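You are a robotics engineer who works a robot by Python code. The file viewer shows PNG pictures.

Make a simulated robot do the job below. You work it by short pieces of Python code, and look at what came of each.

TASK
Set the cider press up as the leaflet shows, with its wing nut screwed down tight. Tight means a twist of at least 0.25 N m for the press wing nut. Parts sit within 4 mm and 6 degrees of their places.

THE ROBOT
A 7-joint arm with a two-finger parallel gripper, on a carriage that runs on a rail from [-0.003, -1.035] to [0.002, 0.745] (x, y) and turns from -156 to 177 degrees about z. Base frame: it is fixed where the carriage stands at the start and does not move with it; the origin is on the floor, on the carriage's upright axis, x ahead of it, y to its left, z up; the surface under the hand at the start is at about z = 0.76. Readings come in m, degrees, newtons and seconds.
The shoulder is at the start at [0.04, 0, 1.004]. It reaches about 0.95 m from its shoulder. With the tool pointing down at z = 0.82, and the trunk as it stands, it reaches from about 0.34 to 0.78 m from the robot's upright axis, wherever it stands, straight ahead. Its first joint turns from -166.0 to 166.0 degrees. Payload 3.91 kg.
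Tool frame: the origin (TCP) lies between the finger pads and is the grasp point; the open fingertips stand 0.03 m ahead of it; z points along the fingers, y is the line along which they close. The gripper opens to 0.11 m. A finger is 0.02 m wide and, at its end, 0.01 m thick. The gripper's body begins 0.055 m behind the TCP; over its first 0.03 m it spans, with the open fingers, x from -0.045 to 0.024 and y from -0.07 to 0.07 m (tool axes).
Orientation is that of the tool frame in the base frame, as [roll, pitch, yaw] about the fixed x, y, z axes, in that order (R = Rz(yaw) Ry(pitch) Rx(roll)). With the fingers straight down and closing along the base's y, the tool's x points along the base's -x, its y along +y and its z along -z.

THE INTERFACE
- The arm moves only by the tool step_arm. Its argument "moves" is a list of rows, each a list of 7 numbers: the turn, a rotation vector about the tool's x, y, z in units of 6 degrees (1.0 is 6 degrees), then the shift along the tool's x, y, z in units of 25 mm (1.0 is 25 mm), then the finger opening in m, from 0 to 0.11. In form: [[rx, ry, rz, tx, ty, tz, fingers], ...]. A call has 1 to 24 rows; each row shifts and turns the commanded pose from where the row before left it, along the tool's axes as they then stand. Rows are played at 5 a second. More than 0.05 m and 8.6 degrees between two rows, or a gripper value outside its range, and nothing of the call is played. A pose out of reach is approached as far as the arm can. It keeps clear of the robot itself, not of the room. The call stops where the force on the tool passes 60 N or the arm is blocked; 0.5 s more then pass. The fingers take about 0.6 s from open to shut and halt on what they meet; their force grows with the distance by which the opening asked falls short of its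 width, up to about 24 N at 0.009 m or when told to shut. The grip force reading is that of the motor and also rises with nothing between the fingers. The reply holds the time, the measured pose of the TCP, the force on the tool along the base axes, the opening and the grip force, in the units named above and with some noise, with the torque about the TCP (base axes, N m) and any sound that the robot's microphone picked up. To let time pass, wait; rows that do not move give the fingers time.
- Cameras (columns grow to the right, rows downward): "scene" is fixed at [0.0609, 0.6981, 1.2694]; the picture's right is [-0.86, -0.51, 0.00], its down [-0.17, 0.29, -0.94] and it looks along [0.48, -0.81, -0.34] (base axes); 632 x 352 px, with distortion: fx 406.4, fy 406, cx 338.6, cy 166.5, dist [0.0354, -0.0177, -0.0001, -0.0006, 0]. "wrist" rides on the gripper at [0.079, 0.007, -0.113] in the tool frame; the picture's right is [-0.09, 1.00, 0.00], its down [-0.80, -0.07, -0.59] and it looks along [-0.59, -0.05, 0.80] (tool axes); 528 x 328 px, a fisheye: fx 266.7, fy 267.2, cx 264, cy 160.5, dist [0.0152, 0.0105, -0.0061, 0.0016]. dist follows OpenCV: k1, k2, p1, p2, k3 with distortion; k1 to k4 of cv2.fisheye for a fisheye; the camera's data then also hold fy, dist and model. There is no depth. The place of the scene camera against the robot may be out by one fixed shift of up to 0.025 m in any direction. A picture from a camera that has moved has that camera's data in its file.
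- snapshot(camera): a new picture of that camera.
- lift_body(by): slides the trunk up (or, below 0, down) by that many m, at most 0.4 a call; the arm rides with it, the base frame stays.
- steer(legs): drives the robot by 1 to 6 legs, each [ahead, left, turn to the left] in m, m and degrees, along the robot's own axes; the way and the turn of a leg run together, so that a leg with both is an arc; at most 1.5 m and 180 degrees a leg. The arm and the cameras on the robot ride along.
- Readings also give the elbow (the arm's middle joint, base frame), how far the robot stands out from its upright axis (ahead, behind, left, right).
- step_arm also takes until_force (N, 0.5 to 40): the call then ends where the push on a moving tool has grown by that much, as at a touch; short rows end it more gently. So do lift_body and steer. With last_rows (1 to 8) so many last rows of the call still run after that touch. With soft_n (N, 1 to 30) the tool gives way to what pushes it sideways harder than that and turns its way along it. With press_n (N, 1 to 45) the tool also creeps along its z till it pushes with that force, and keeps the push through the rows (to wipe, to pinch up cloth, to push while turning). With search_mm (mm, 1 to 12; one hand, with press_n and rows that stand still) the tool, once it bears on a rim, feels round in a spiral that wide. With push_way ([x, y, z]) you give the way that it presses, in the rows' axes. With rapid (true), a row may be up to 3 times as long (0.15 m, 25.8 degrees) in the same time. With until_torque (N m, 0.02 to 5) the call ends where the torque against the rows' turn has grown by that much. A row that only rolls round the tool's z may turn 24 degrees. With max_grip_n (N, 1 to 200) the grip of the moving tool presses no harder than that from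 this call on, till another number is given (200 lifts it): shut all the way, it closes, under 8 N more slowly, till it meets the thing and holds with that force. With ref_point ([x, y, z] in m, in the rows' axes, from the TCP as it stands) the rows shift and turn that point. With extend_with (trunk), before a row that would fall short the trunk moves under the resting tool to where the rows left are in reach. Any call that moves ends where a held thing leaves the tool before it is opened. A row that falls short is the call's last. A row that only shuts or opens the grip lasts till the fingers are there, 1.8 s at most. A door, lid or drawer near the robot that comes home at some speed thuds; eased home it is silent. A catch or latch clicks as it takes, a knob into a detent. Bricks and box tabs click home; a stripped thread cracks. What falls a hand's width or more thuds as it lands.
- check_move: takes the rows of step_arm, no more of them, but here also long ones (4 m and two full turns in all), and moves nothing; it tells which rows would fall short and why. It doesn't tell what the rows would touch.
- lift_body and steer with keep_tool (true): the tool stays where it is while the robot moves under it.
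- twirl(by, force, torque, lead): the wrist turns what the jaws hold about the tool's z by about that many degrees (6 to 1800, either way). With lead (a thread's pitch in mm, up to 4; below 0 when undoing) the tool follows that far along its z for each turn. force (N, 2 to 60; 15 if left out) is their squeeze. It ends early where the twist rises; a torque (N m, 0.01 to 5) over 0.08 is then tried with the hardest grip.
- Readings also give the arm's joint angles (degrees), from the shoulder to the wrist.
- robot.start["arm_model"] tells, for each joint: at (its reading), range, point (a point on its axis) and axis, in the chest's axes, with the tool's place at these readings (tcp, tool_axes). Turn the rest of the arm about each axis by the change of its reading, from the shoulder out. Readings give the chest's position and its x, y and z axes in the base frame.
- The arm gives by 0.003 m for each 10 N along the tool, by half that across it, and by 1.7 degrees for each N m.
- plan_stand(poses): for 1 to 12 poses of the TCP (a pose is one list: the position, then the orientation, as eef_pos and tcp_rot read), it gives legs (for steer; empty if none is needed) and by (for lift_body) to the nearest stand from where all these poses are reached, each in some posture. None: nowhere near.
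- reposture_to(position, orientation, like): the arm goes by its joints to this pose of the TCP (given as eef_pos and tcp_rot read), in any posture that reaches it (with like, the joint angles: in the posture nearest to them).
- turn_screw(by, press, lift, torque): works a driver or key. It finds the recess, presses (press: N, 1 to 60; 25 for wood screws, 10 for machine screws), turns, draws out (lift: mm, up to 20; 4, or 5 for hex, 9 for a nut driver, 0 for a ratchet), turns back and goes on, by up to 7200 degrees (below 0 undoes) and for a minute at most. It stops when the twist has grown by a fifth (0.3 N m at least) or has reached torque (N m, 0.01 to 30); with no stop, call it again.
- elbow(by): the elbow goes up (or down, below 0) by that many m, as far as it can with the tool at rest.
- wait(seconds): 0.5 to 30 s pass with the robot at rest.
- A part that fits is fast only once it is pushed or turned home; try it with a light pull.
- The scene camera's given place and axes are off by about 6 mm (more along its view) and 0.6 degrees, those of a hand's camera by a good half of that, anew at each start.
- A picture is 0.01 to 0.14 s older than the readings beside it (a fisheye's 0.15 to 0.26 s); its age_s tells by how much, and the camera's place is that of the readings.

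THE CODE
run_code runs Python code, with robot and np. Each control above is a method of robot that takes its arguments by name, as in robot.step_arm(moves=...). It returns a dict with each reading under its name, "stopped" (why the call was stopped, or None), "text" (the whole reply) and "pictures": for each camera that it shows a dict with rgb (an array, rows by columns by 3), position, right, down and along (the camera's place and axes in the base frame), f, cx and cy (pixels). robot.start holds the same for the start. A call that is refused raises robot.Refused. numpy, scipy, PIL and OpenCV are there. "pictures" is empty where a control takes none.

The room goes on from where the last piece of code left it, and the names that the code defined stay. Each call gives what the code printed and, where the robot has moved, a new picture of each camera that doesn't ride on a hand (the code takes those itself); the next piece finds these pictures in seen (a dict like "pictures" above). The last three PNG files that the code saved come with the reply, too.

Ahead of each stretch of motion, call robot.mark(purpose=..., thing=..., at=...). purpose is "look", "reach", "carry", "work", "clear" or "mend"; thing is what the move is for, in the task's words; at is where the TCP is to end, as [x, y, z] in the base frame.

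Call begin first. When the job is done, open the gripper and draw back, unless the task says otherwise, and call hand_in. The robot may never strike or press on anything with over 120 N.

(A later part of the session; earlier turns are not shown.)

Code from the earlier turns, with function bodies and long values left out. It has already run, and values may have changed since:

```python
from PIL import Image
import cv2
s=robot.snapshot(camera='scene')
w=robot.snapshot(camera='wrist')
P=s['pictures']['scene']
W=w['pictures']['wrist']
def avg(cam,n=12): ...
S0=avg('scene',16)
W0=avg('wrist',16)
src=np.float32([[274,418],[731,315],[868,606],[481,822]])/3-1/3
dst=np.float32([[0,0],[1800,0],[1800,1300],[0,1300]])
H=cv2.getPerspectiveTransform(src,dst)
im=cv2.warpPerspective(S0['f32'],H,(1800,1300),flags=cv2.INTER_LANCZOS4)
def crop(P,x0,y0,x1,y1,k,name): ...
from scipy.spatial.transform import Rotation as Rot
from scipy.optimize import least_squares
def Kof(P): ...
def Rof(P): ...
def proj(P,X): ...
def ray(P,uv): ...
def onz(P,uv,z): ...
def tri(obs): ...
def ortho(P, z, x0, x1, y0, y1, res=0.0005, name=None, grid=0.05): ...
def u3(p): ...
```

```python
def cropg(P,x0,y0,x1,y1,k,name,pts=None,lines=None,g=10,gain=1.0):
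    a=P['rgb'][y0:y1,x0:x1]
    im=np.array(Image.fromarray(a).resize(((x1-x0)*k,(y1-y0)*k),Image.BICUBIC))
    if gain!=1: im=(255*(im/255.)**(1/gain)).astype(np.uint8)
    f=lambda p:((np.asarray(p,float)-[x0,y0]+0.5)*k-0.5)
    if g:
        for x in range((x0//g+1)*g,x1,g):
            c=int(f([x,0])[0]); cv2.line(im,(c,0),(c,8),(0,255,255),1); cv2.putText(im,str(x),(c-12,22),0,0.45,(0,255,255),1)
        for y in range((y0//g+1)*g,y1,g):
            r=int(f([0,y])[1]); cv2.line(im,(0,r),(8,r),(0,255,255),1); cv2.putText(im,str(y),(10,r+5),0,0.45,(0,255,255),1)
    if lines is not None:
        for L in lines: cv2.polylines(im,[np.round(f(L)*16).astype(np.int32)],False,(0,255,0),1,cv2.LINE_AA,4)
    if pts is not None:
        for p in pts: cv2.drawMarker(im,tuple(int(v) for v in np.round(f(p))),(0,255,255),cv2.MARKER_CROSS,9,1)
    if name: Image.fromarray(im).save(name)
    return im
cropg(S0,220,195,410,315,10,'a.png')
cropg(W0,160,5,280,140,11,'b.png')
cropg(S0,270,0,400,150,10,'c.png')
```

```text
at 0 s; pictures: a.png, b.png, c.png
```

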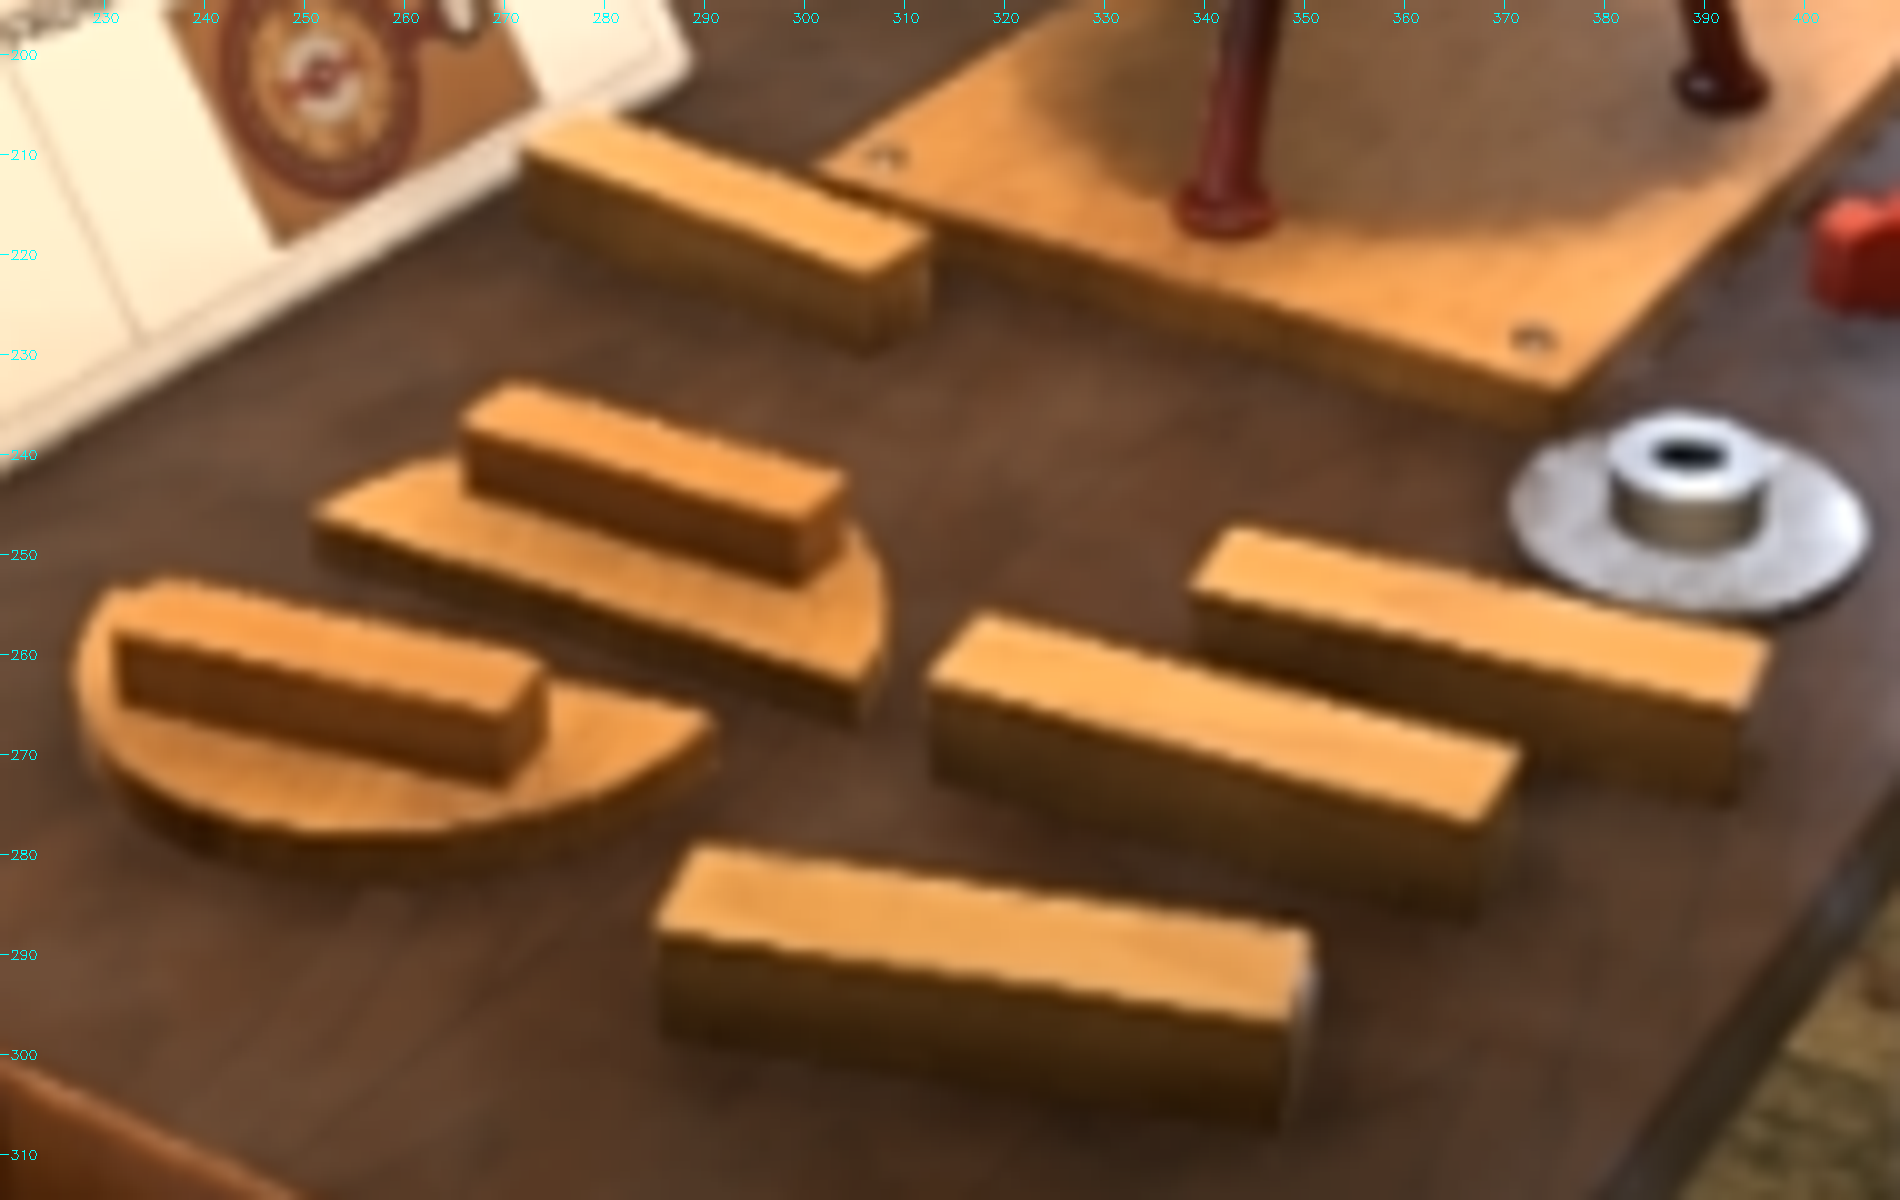

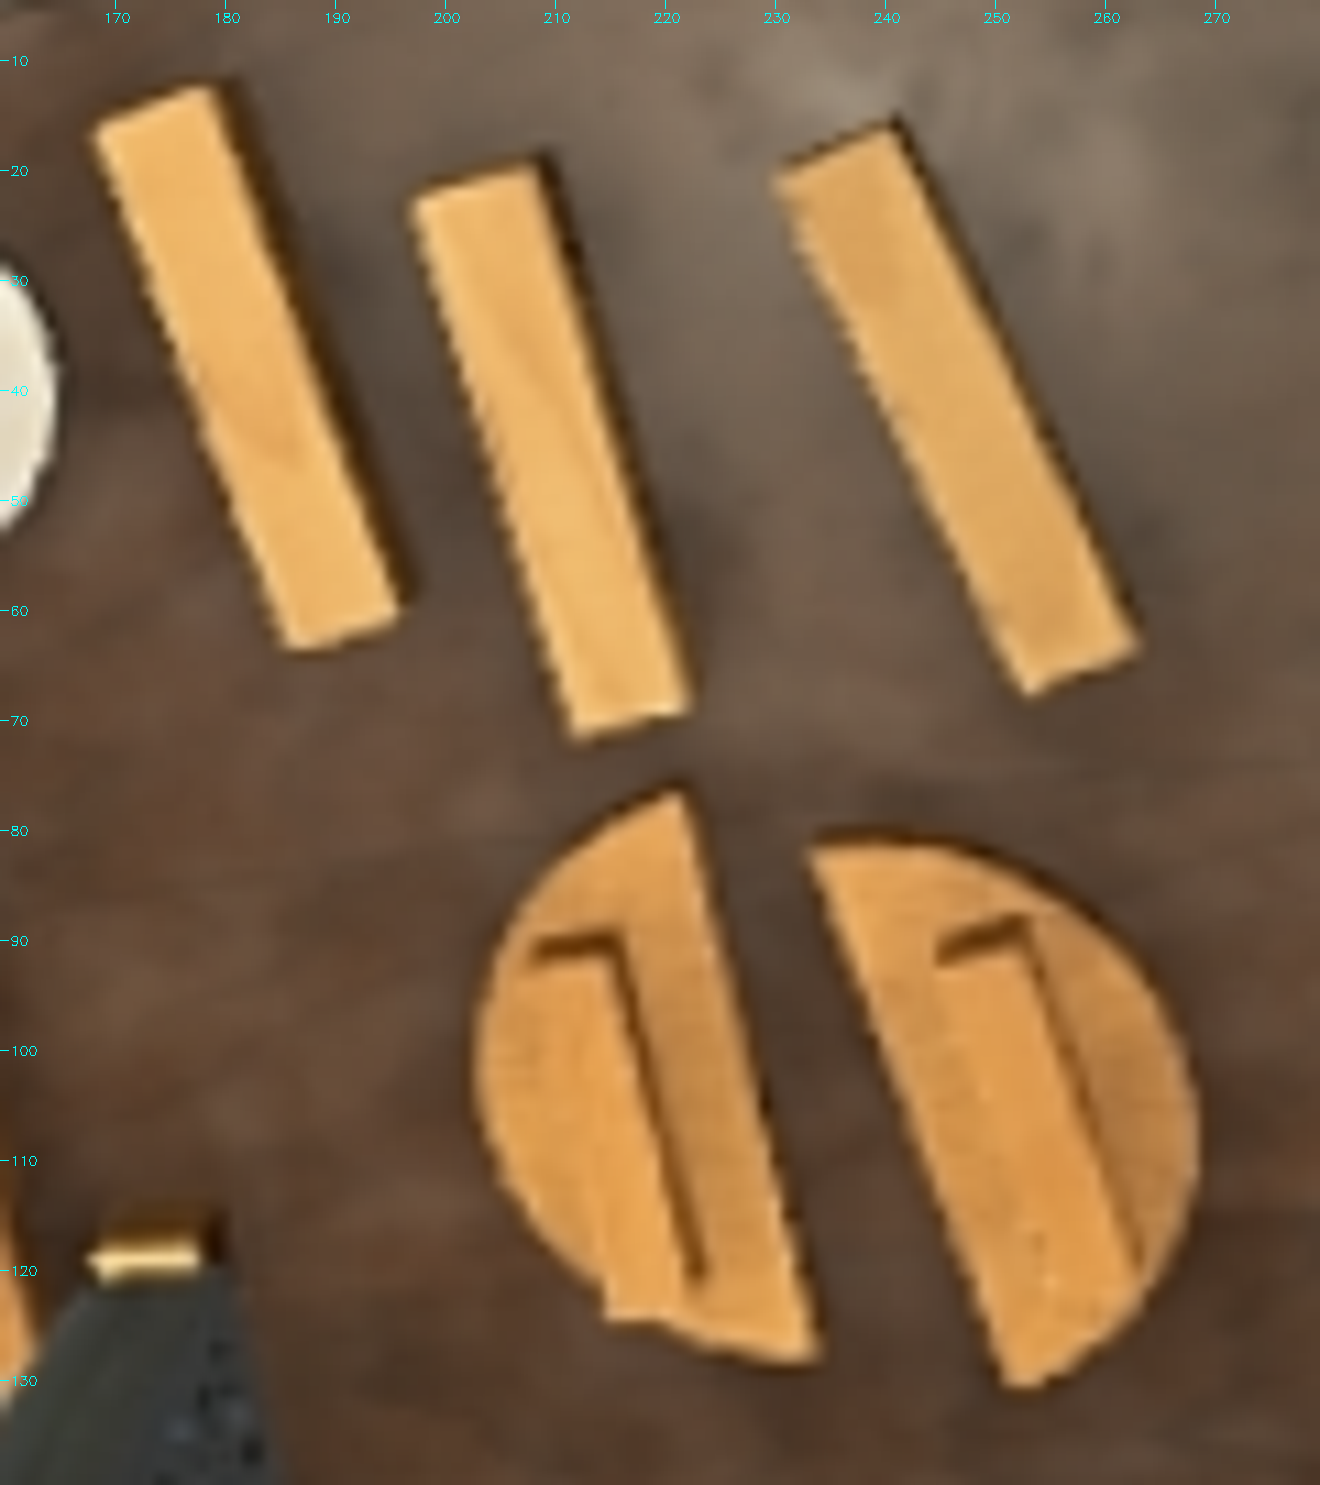

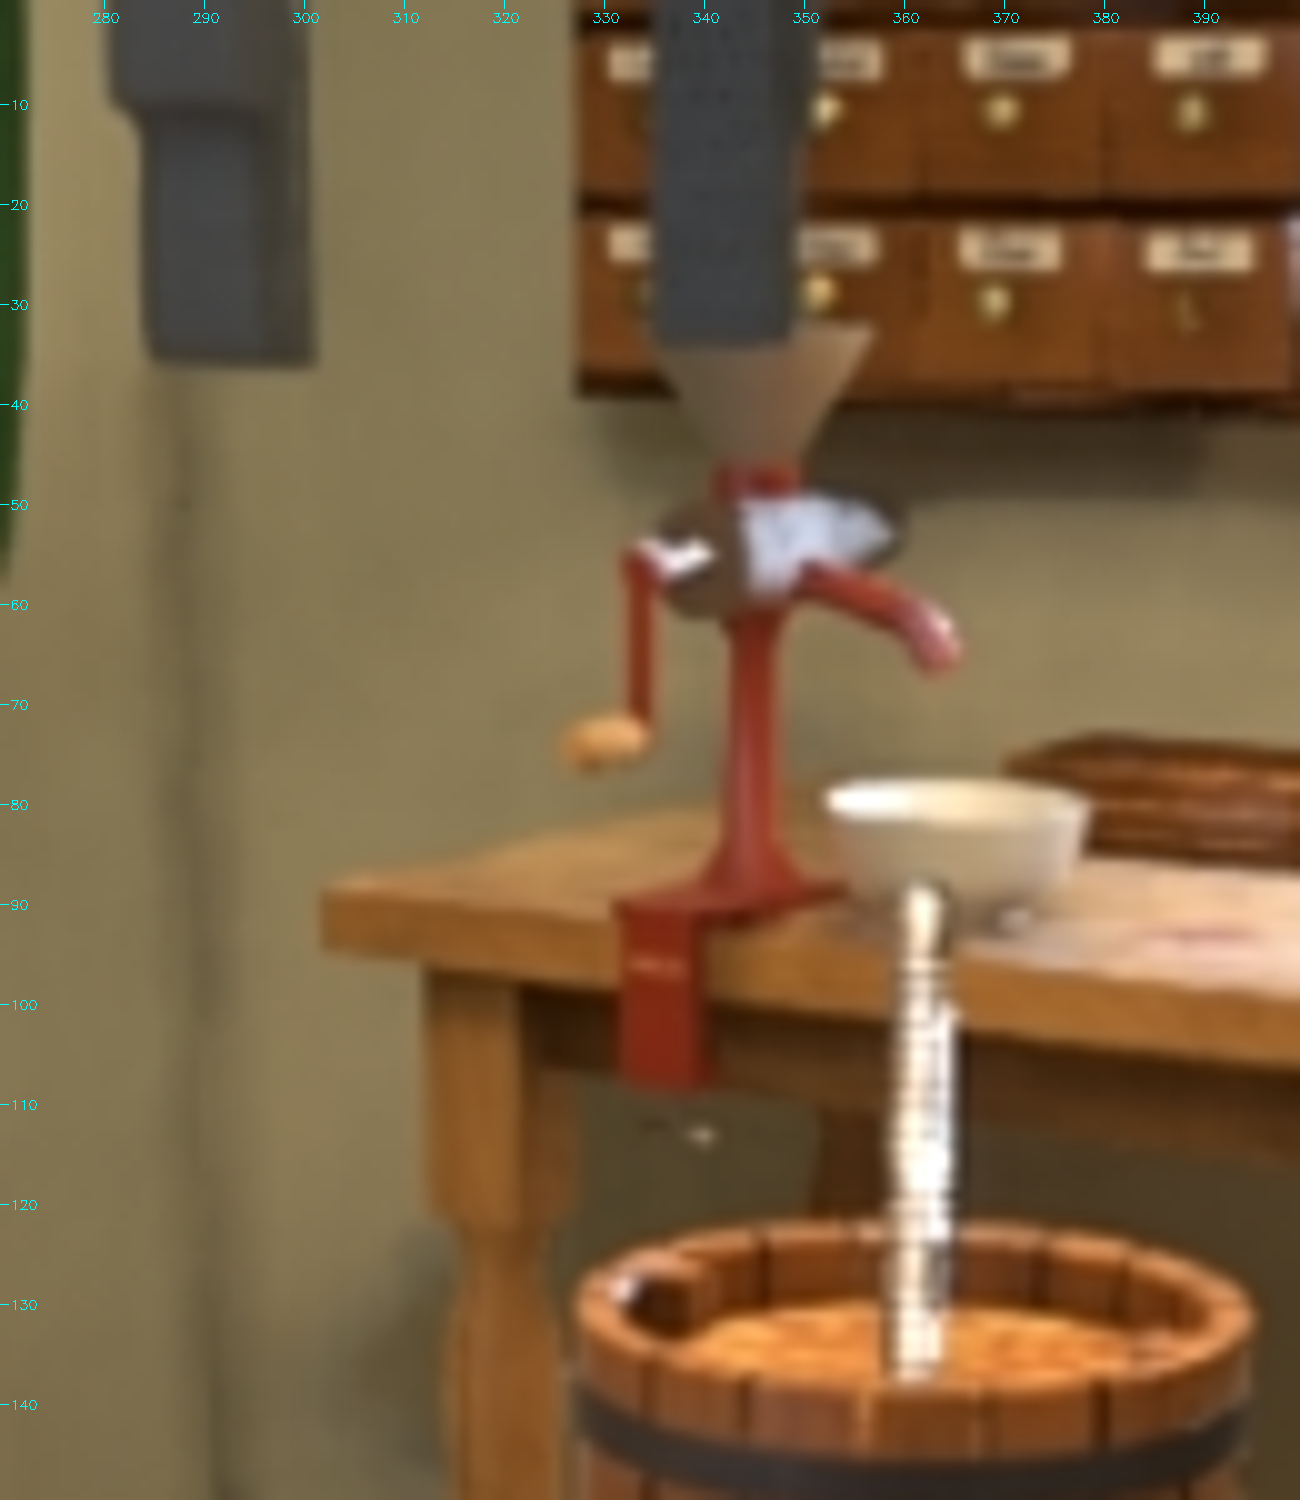

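```python
V={'S0':S0,'W0':W0}
OBS=[]  # (view, point, uv)
def add(view,x0,y0,k,d):
    for n,p in d.items():
        uv=(np.array(p,float)+0.5)/k-0.5+[x0,y0]
        OBS[:]=[o for o in OBS if not(o[0]==view and o[1]==n)]
        OBS.append((view,n,uv))
# corner names: n/f = near/far (x), l/r = +y/-y
add('S0',220,195,10,{'A_nl':(1744,711),'A_nr':(1775,640),'A_fl':(1188,586),'A_fr':(1233,525),'B_nl':(1478,825),'B_nr':(1524,747),'B_fl':(926,680),'B_fr':(982,612),'C_nl':(1290,1023),'C_nr':(1314,932),'C_fl':(654,927),'C_fr':(697,845),'D_nl':(868,277),'D_nr':(932,234),
 'P1_n':(863,686),'P1_f':(311,517),'P2_n':(716,716),'washer':(1690,455),'screw1':(1535,340),'board_nl':(1567,392),'P1b_nl':(800,521),'P1b_nr':(848,474),'P2b_nl':(503,714),'P2b_nr':(546,663)})
add('W0',160,5,11,{'A_nl':(210,84),'A_nr':(91,130),'A_fl':(402,618),'A_fr':(285,657),'B_nl':(533,163),'B_nr':(409,203),'B_fl':(692,709),'B_fr':(572,742),'C_nl':(892,122),'C_nr':(772,180),'C_fl':(1142,649),'C_fr':(1026,699),'D_nl':(198,1245),'D_nr':(86,1256),
 'P1_n':(681,787),'P1_f':(823,1362),'P2_n':(806,848),'P1b_nl':(606,955),'P1b_nr':(522,971),'P2b_nl':(1020,942),'P2b_nr':(935,971)})
add('W0',30,0,7,{'washer':(818,293),'screw1':(771,469),'board_nl':(800,420),'screw2':(166,623),'nut':(465,366),'cup':(133,451),'sp_top':(140,1293)})
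add('S0',290,75,8,{'screw2':(1026,895),'nut':(998,1131),'cup':(1191,886),'sp_top':(581,108)})
add('S0',0,0,3,{'leaf_bl':(481,822)}); add('W0',160,140,12,{'leaf_bl':(1675,108)})
FIX=[] # (view, X, uv, sigma px)
tcp0=np.array(robot.start['eef_pos'])
FIX.append(('S0',tcp0+[0,0.060,-0.03],np.array([292.8,36.0]),1.5))
FIX.append(('S0',tcp0+[0,-0.060,-0.03],np.array([342.0,34.0]),1.5))
CAL=np.zeros(12)
def corr(P,cal=None):
    cal=CAL if cal is None else cal
    c=cal[6:12] if P['model']=='fisheye' else cal[:6]
    R=Rof(P); Q=dict(P)
    Q['position']=np.array(P['position'])+R@c[:3]
    R2=R@Rot.from_rotvec(c[3:]).as_matrix()
    Q['right'],Q['down'],Q['along']=R2.T
    return Q
PT={}
LEVEL=[[a+'_'+b for a in 'ABC' for b in ('nl','nr','fl','fr')]+['D_nl','D_nr']]
def BA(verbose=True):
    global CAL
    names=sorted({o[1] for o in OBS if sum(1 for q in OBS if q[1]==o[1])>=2})
    X0=[tri([(corr(V[v]),uv) for v,n,uv in OBS if n==nm])[0] for nm in names]
    ix={n:i for i,n in enumerate(names)}
    byv={v:([ix[n] for vv,n,uv in OBS if vv==v and n in ix],np.array([uv for vv,n,uv in OBS if vv==v and n in ix])) for v in V if any(o[0]==v and o[1] in ix for o in OBS)}
    sig=np.r_[[0.016]*3,[np.radians(0.5)]*3,[0.0025]*3,[np.radians(0.3)]*3]
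    def f(p):
        cal=p[:12]; X=p[12:].reshape(-1,3); r=[cal/sig]
        for v,(ii,uv) in byv.items(): r.append(((proj(corr(V[v],cal),X[ii])-uv)/0.5).ravel())
        for v,Xf,uv,s in FIX: r.append((proj(corr(V[v],cal),Xf)-uv)/s)
        for g in LEVEL:
            z=X[[ix[n] for n in g if n in ix],2]; r.append((z-z.mean())/0.0003)
        return np.concatenate(r)
    s=least_squares(f,np.r_[CAL,np.ravel(X0)],loss='soft_l1',f_scale=2,x_scale=0.001)
    CAL=s.x[:12]; X=s.x[12:].reshape(-1,3)
    sd=np.sqrt(np.diag(np.linalg.inv(s.jac.T@s.jac)))
    print('scene',CAL[:3],np.degrees(CAL[3:6]),'wrist',CAL[6:9],np.degrees(CAL[9:]),'cost',s.cost,len(s.fun)); print('sd',sd[:3],sd[6:9],np.degrees(sd[9:12]))
    for n in names:
        PT[n]=X[ix[n]]
        if verbose: print(n,PT[n],'sd',np.round(sd[12+3*ix[n]:15+3*ix[n]]*1000,1),{v:round(float(np.linalg.norm(proj(corr(V[v]),PT[n])-uv)),1) for v,nn,uv in OBS if nn==n})
BA()
Sc=corr(S0)
bl=PT['leaf_bl']; br=onz(Sc,u3((868,606)),bl[2]); print(bl,br)
ex=(br-bl)/np.linalg.norm(br-bl)
for p,b in (((274,418),bl),((731,315),br)):
    r=ray(Sc,u3(p))[0]; t=((b-Sc['position'])@ex)/(r@ex); print(Sc['position']+t*r)
```

```text
scene [0.0174 0.0144 0.0185] [-0.0444  0.0301 -0.5669] wrist [ 0.      0.0003 -0.0014] [-0.2067  0.0435  0.216 ] cost 7.068432271305731 146
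sd [0.0032 0.0039 0.009 ] [0.0023 0.0021 0.0024] [0.2621 0.2614 0.2847]
A_fl [0.4213 0.0506 0.8002] sd [3.9 5.6 9. ] {'S0': 0.2, 'W0': 0.2}
A_fr [0.4257 0.0246 0.8002] sd [4. 6. 9.] {'S0': 0.2, 'W0': 0.2}
A_nl [0.3064 0.0322 0.8002] sd [3.  5.9 9. ] {'S0': 0.2, 'W0': 0.2}
A_nr [0.3107 0.0064 0.8002] sd [3.  6.3 9. ] {'S0': 0.2, 'W0': 0.2}
B_fl [0.4484 0.1067 0.8002] sd [4.2 4.8 9. ] {'S0': 0.1, 'W0': 0.1}
B_fr [0.4523 0.0808 0.8002] sd [4.3 5.2 9. ] {'S0': 0.0, 'W0': 0.0}
B_nl [0.3335 0.0926 0.8002] sd [3. 5. 9.] {'S0': 0.1, 'W0': 0.1}
B_nr [0.3371 0.0667 0.8002] sd [3.1 5.4 9. ] {'S0': 0.3, 'W0': 0.2}
C_fl [0.4454 0.1978 0.8002] sd [4.2 3.8 9. ] {'S0': 0.2, 'W0': 0.2}
C_fr [0.4538 0.1739 0.8002] sd [4.3 4.  9. ] {'S0': 0.1, 'W0': 0.1}
C_nl [0.335  0.1614 0.8002] sd [3.  4.1 9. ] {'S0': 0.1, 'W0': 0.1}
C_nr [0.3436 0.1374 0.8002] sd [3.1 4.4 9. ] {'S0': 0.0, 'W0': 0.0}
D_nl [ 0.5566 -0.0272  0.8002] sd [6.1 7.  9. ] {'S0': 0.1, 'W0': 0.1}
D_nr [ 0.5562 -0.0546  0.8002] sd [6.2 7.5 9. ] {'S0': 0.2, 'W0': 0.2}
P1_f [0.609  0.1086 0.788 ] sd [7.  5.2 9.6] {'S0': 0.3, 'W0': 0.4}
P1_n [0.469  0.0992 0.7874] sd [4.6 5.1 9.5] {'S0': 0.1, 'W0': 0.1}
P1b_nl [0.4971 0.0814 0.8077] sd [5.  5.3 9.1] {'S0': 0.0, 'W0': 0.0}
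P1b_nr [0.4976 0.0636 0.8098] sd [5.  5.5 9. ] {'S0': 0.0, 'W0': 0.0}
P2_n [0.4864 0.124  0.7882] sd [4.9 4.8 9.4] {'S0': 0.4, 'W0': 0.5}
P2b_nl [0.5042 0.1676 0.8072] sd [5.  4.2 9. ] {'S0': 0.1, 'W0': 0.1}
P2b_nr [0.5089 0.1492 0.8068] sd [5.1 4.4 9. ] {'S0': 0.0, 'W0': 0.0}
board_nl [ 0.3973 -0.0772  0.7921] sd [4.  8.  9.7] {'S0': 0.2, 'W0': 0.2}
cup [ 0.3351 -0.3242  0.8397] sd [ 4.1 13.5  9.5] {'W0': 0.2, 'S0': 0.2}
leaf_bl [0.6892 0.2724 0.7859] sd [8.4 4.  9.6] {'S0': 0.1, 'W0': 0.2}
nut [ 0.3498 -0.1956  0.7998] sd [ 3.8 10.5  9.8] {'W0': 0.3, 'S0': 0.3}
screw1 [ 0.4118 -0.091   0.7951] sd [4.2 8.3 9.6] {'S0': 0.0, 'W0': 0.0}
screw2 [ 0.4094 -0.3789  0.8011] sd [ 5.2 15.5 10.8] {'W0': 0.0, 'S0': 0.0}
sp_top [ 0.5027 -0.1892  1.1006] sd [ 5.5 10.3  4.3] {'W0': 0.3, 'S0': 0.4}
washer [ 0.3564 -0.056   0.7986] sd [3.5 7.5 9.4] {'S0': 0.2, 'W0': 0.2}
[0.6892 0.2724 0.7859] [ 0.6817 -0.1234  0.7859]
[0.8424 0.2695 1.0313]
[ 0.8268 -0.1262  1.0358]
at 0 s; pictures: none, as the robot has not moved
```

```python
from scipy.spatial.transform import Slerp
R0=np.diag([-1.,1,-1])
def ori(yaw=0,lean=0,side=0):
    # yaw about base z from the default; lean>0: the wrist goes to the tool's -x side (away from the camera)
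    return Rot.from_euler('z',yaw,degrees=True).as_matrix()@Rot.from_euler('y',lean,degrees=True).as_matrix()@Rot.from_euler('x',side,degrees=True).as_matrix()@R0
ST={'r':robot.start,'g':0.11}
def pose(r=None):
    r=r or ST['r']; return np.array(r['eef_pos'],float),Rot.from_euler('xyz',r['tcp_rot'],degrees=True).as_matrix()
def show(r):
    ST['r']=r
    print({k:r[k] for k in ('stopped','time','eef_pos','tcp_rot','contact_force','moment','gripper_width','grasp_force','joint angles') if k in r})
    ex=[l for l in r['text'].split('\n') if not l.startswith(('time','eef_pos','tcp_rot','contact_force:','moment','gripper_width','grasp_force','joint angles','elbow','trunk','robot x','stands','chest'))]
    if ex: print('  ',ex)
    return r
def plan(wps,g=None,step=0.04,ang=7.0,blend=0.04,gspan=(0,0.8),start=None,ease=True):
    p0,Ra=start or pose()
    ps=[p0]+[np.array(w[0],float) for w in wps]; Rs=[Ra]
    for w in wps: Rs.append(Rs[-1] if w[1] is None else w[1])
    rs=Rot.from_matrix(np.array(Rs))
    seg=[max(np.linalg.norm(ps[i+1]-ps[i])/step,np.degrees((rs[i].inv()*rs[i+1]).magnitude())/ang,1e-3) for i in range(len(ps)-1)]
    T=np.r_[0,np.cumsum(seg)]; sl=Slerp(T,rs); ps=np.array(ps)
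    lin=lambda t:np.array([np.interp(t,T,ps[:,k]) for k in range(3)])
    def at(t):
        for i in range(1,len(T)-1):
            b=min(blend/step,seg[i-1]/2,seg[i]/2)
            if b>0 and abs(t-T[i])<b:
                u=(t-T[i]+b)/(2*b)
                p=(1-u)**2*lin(T[i]-b)+2*u*(1-u)*ps[i]+u*u*lin(T[i]+b)
                va=(rs[i].inv()*sl(T[i]-b)).as_rotvec(); vb=(rs[i].inv()*sl(T[i]+b)).as_rotvec()
                return p,(rs[i]*Rot.from_rotvec((1-u)**2*va+u*u*vb)).as_matrix()
        return lin(t),sl(min(t,T[-1])).as_matrix()
    n=int(np.ceil(T[-1]+(1 if ease else 0)-1e-6)); w=np.ones(n)
    if ease and n>2: w[0]=w[-1]=0.5
    ts=np.cumsum(w)/w.sum()*T[-1]
    g0=ST['g']; g=g0 if g is None else g
    rows=[]; pp,RR=p0,Ra
    for t in ts:
        p,R=at(t)
        u=np.clip((t/T[-1]-gspan[0])/max(gspan[1]-gspan[0],1e-6),0,1)
        rows.append([*(np.degrees(Rot.from_matrix(RR.T@R).as_rotvec())/6),*(RR.T@(p-pp)/0.025),g0+(g-g0)*u]); pp,RR=p,R
    return [[float(v) for v in r] for r in rows]
def play(rows,**kw):
    for i in range(0,len(rows),24):
        r=robot.step_arm(moves=rows[i:i+24],**kw); ST['g']=rows[min(i+24,len(rows))-1][6]; show(r)
        if r['stopped']: break
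    return r
def go(wps,g=None,step=0.04,ang=7.0,blend=0.04,gspan=(0,0.8),check=True,extra=[],**kw):
    rows=plan(wps,g,step,ang,blend,gspan)+extra
    r=play(rows,**kw)
    p,R=pose(); Rt=[w[1] for w in wps if w[1] is not None]
    print('  rows',len(rows),'err mm',np.round((p-wps[-1][0])*1000,1),'deg',np.round(np.degrees(Rot.from_matrix(R@Rt[-1].T).as_rotvec()),2) if Rt else '')
    return r
def chk(wps,**kw):
    rows=plan(wps,**kw); print(len(rows),robot.check_move(moves=rows[:24])['text'])
def avg(cam,n=10):
    ps=[robot.snapshot(camera=cam)['pictures'][cam] for i in range(n)]
    q=dict(ps[-1]); q['f32']=np.mean([p['rgb'].astype(np.float32) for p in ps],0); q['rgb']=q['f32'].round().astype(np.uint8)
    for k in ('position','right','down','along'): q[k]=np.mean([p[k] for p in ps],0)
    q['pos_sd']=np.std([p['position'] for p in ps],0); q['tool']=pose()
    return q
def big(P,name,k=3): Image.fromarray(P['rgb']).resize((P['rgb'].shape[1]*k,P['rgb'].shape[0]*k),Image.BICUBIC).save(name)
Rg=ori(3.8,18)
tip=np.array([0.556,0.0765,0.794])
pre=tip-Rg[:,2]*0.03+[0.02,0,0.11]
chk([(pre,Rg)],g=0.06)
robot.mark(purpose='reach',thing='first half of the pressing plate',at=list(tip-Rg[:,2]*0.03))
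go([(pre,Rg)],g=0.06)
W1=avg('wrist'); S1=avg('scene'); V['W1']=W1; V['S1']=S1; print(W1['pos_sd'],W1['position'])
big(W1,'w.png'); big(S1,'s.png')
```

```text
12 every row is in reach
{'stopped': None, 'time': 2.9, 'eef_pos': [0.5859, 0.0778, 0.934], 'tcp_rot': [179.9, -18.0, -176.1], 'contact_force': [-0.7, 0.1, 1.2], 'moment': [0.02, 0.0, 0.01], 'gripper_width': 0.0589, 'grasp_force': 0.0, 'joint angles': [-9.6, 41.3, -3.2, 76.8, 3.2, 79.9, 1.9]}
   ["joints allow a turn about the tool's z of: [200.0, -210.0]"]
  rows 12 err mm [0.6 0.7 1.5] deg [0.09 0.01 0.07]
[0. 0. 0.] [0.5452 0.08   1.0655]
at 3 s; pictures: scene, w.png, s.png
```

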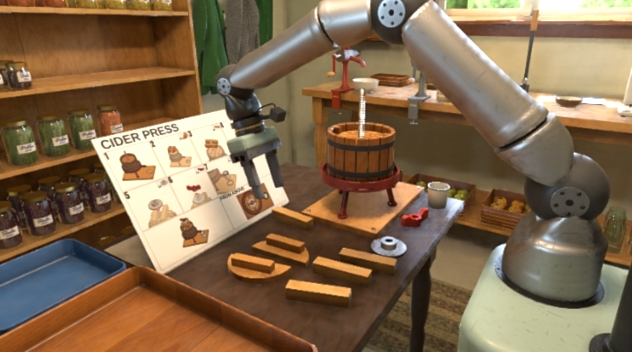

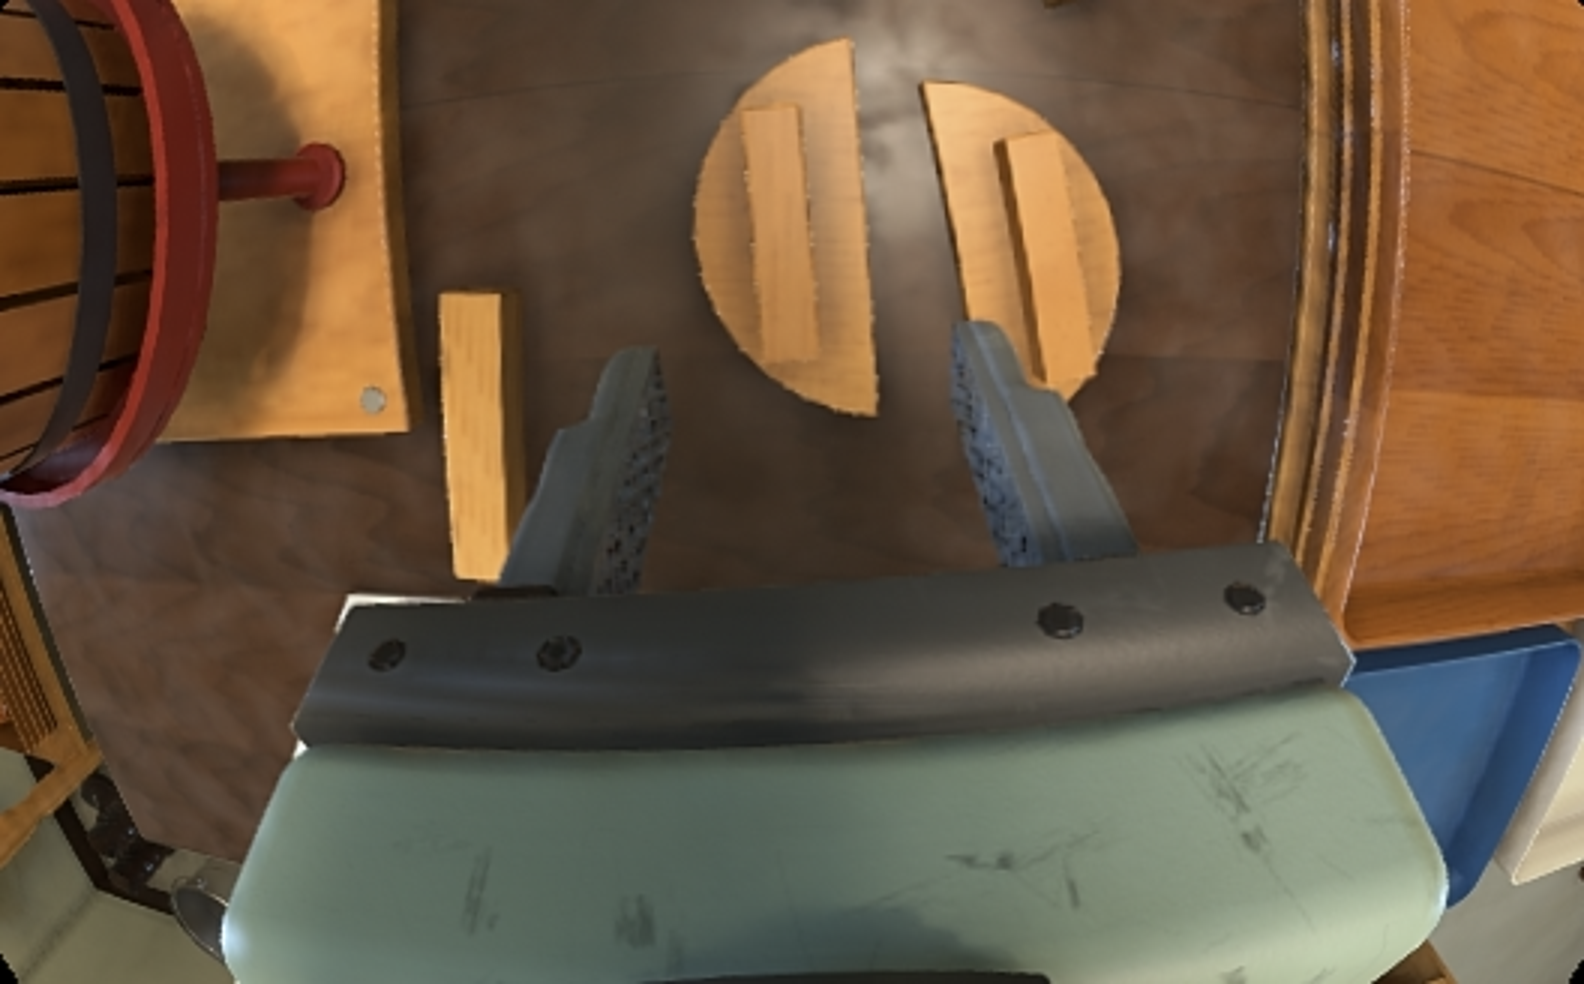

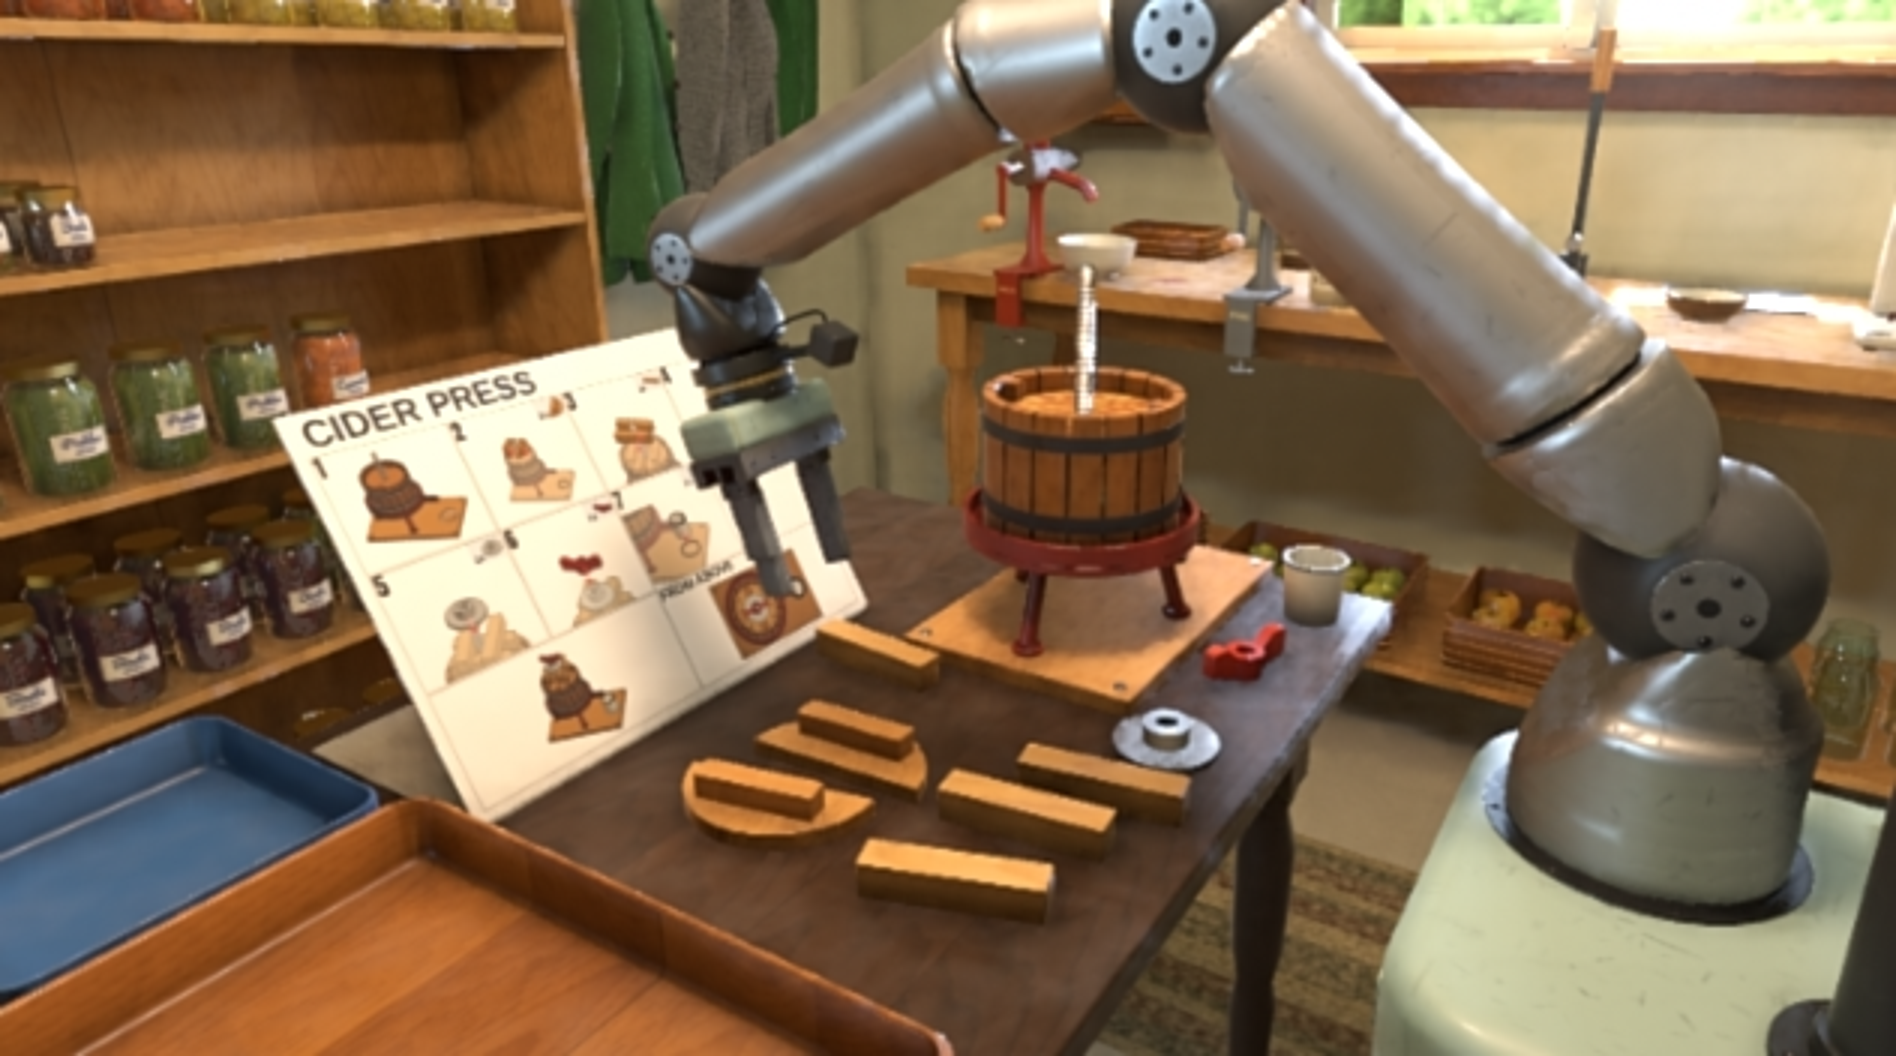

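```python
cropg(W1,222,5,382,145,10,'a.png')
cropg(W1,90,40,230,200,9,'b.png')
cropg(S1,205,60,305,210,10,'c.png',gain=1.4)
p,R=pose(); print(R.T@(W1['position']-p), R.T@Rof(W1))
p,R=pose(robot.start); print(R.T@(W0['position']-p), R.T@Rof(W0))
```

```text
[ 0.0791  0.0052 -0.1126] [[-0.0862 -0.8008 -0.5927]
 [ 0.9963 -0.0706 -0.0494]
 [-0.0023 -0.5948  0.8039]]
[ 0.0781  0.0051 -0.1119] [[-0.0864 -0.8013 -0.592 ]
 [ 0.9963 -0.0687 -0.0524]
 [ 0.0013 -0.5943  0.8042]]
at 3 s; pictures: a.png, b.png, c.png
```

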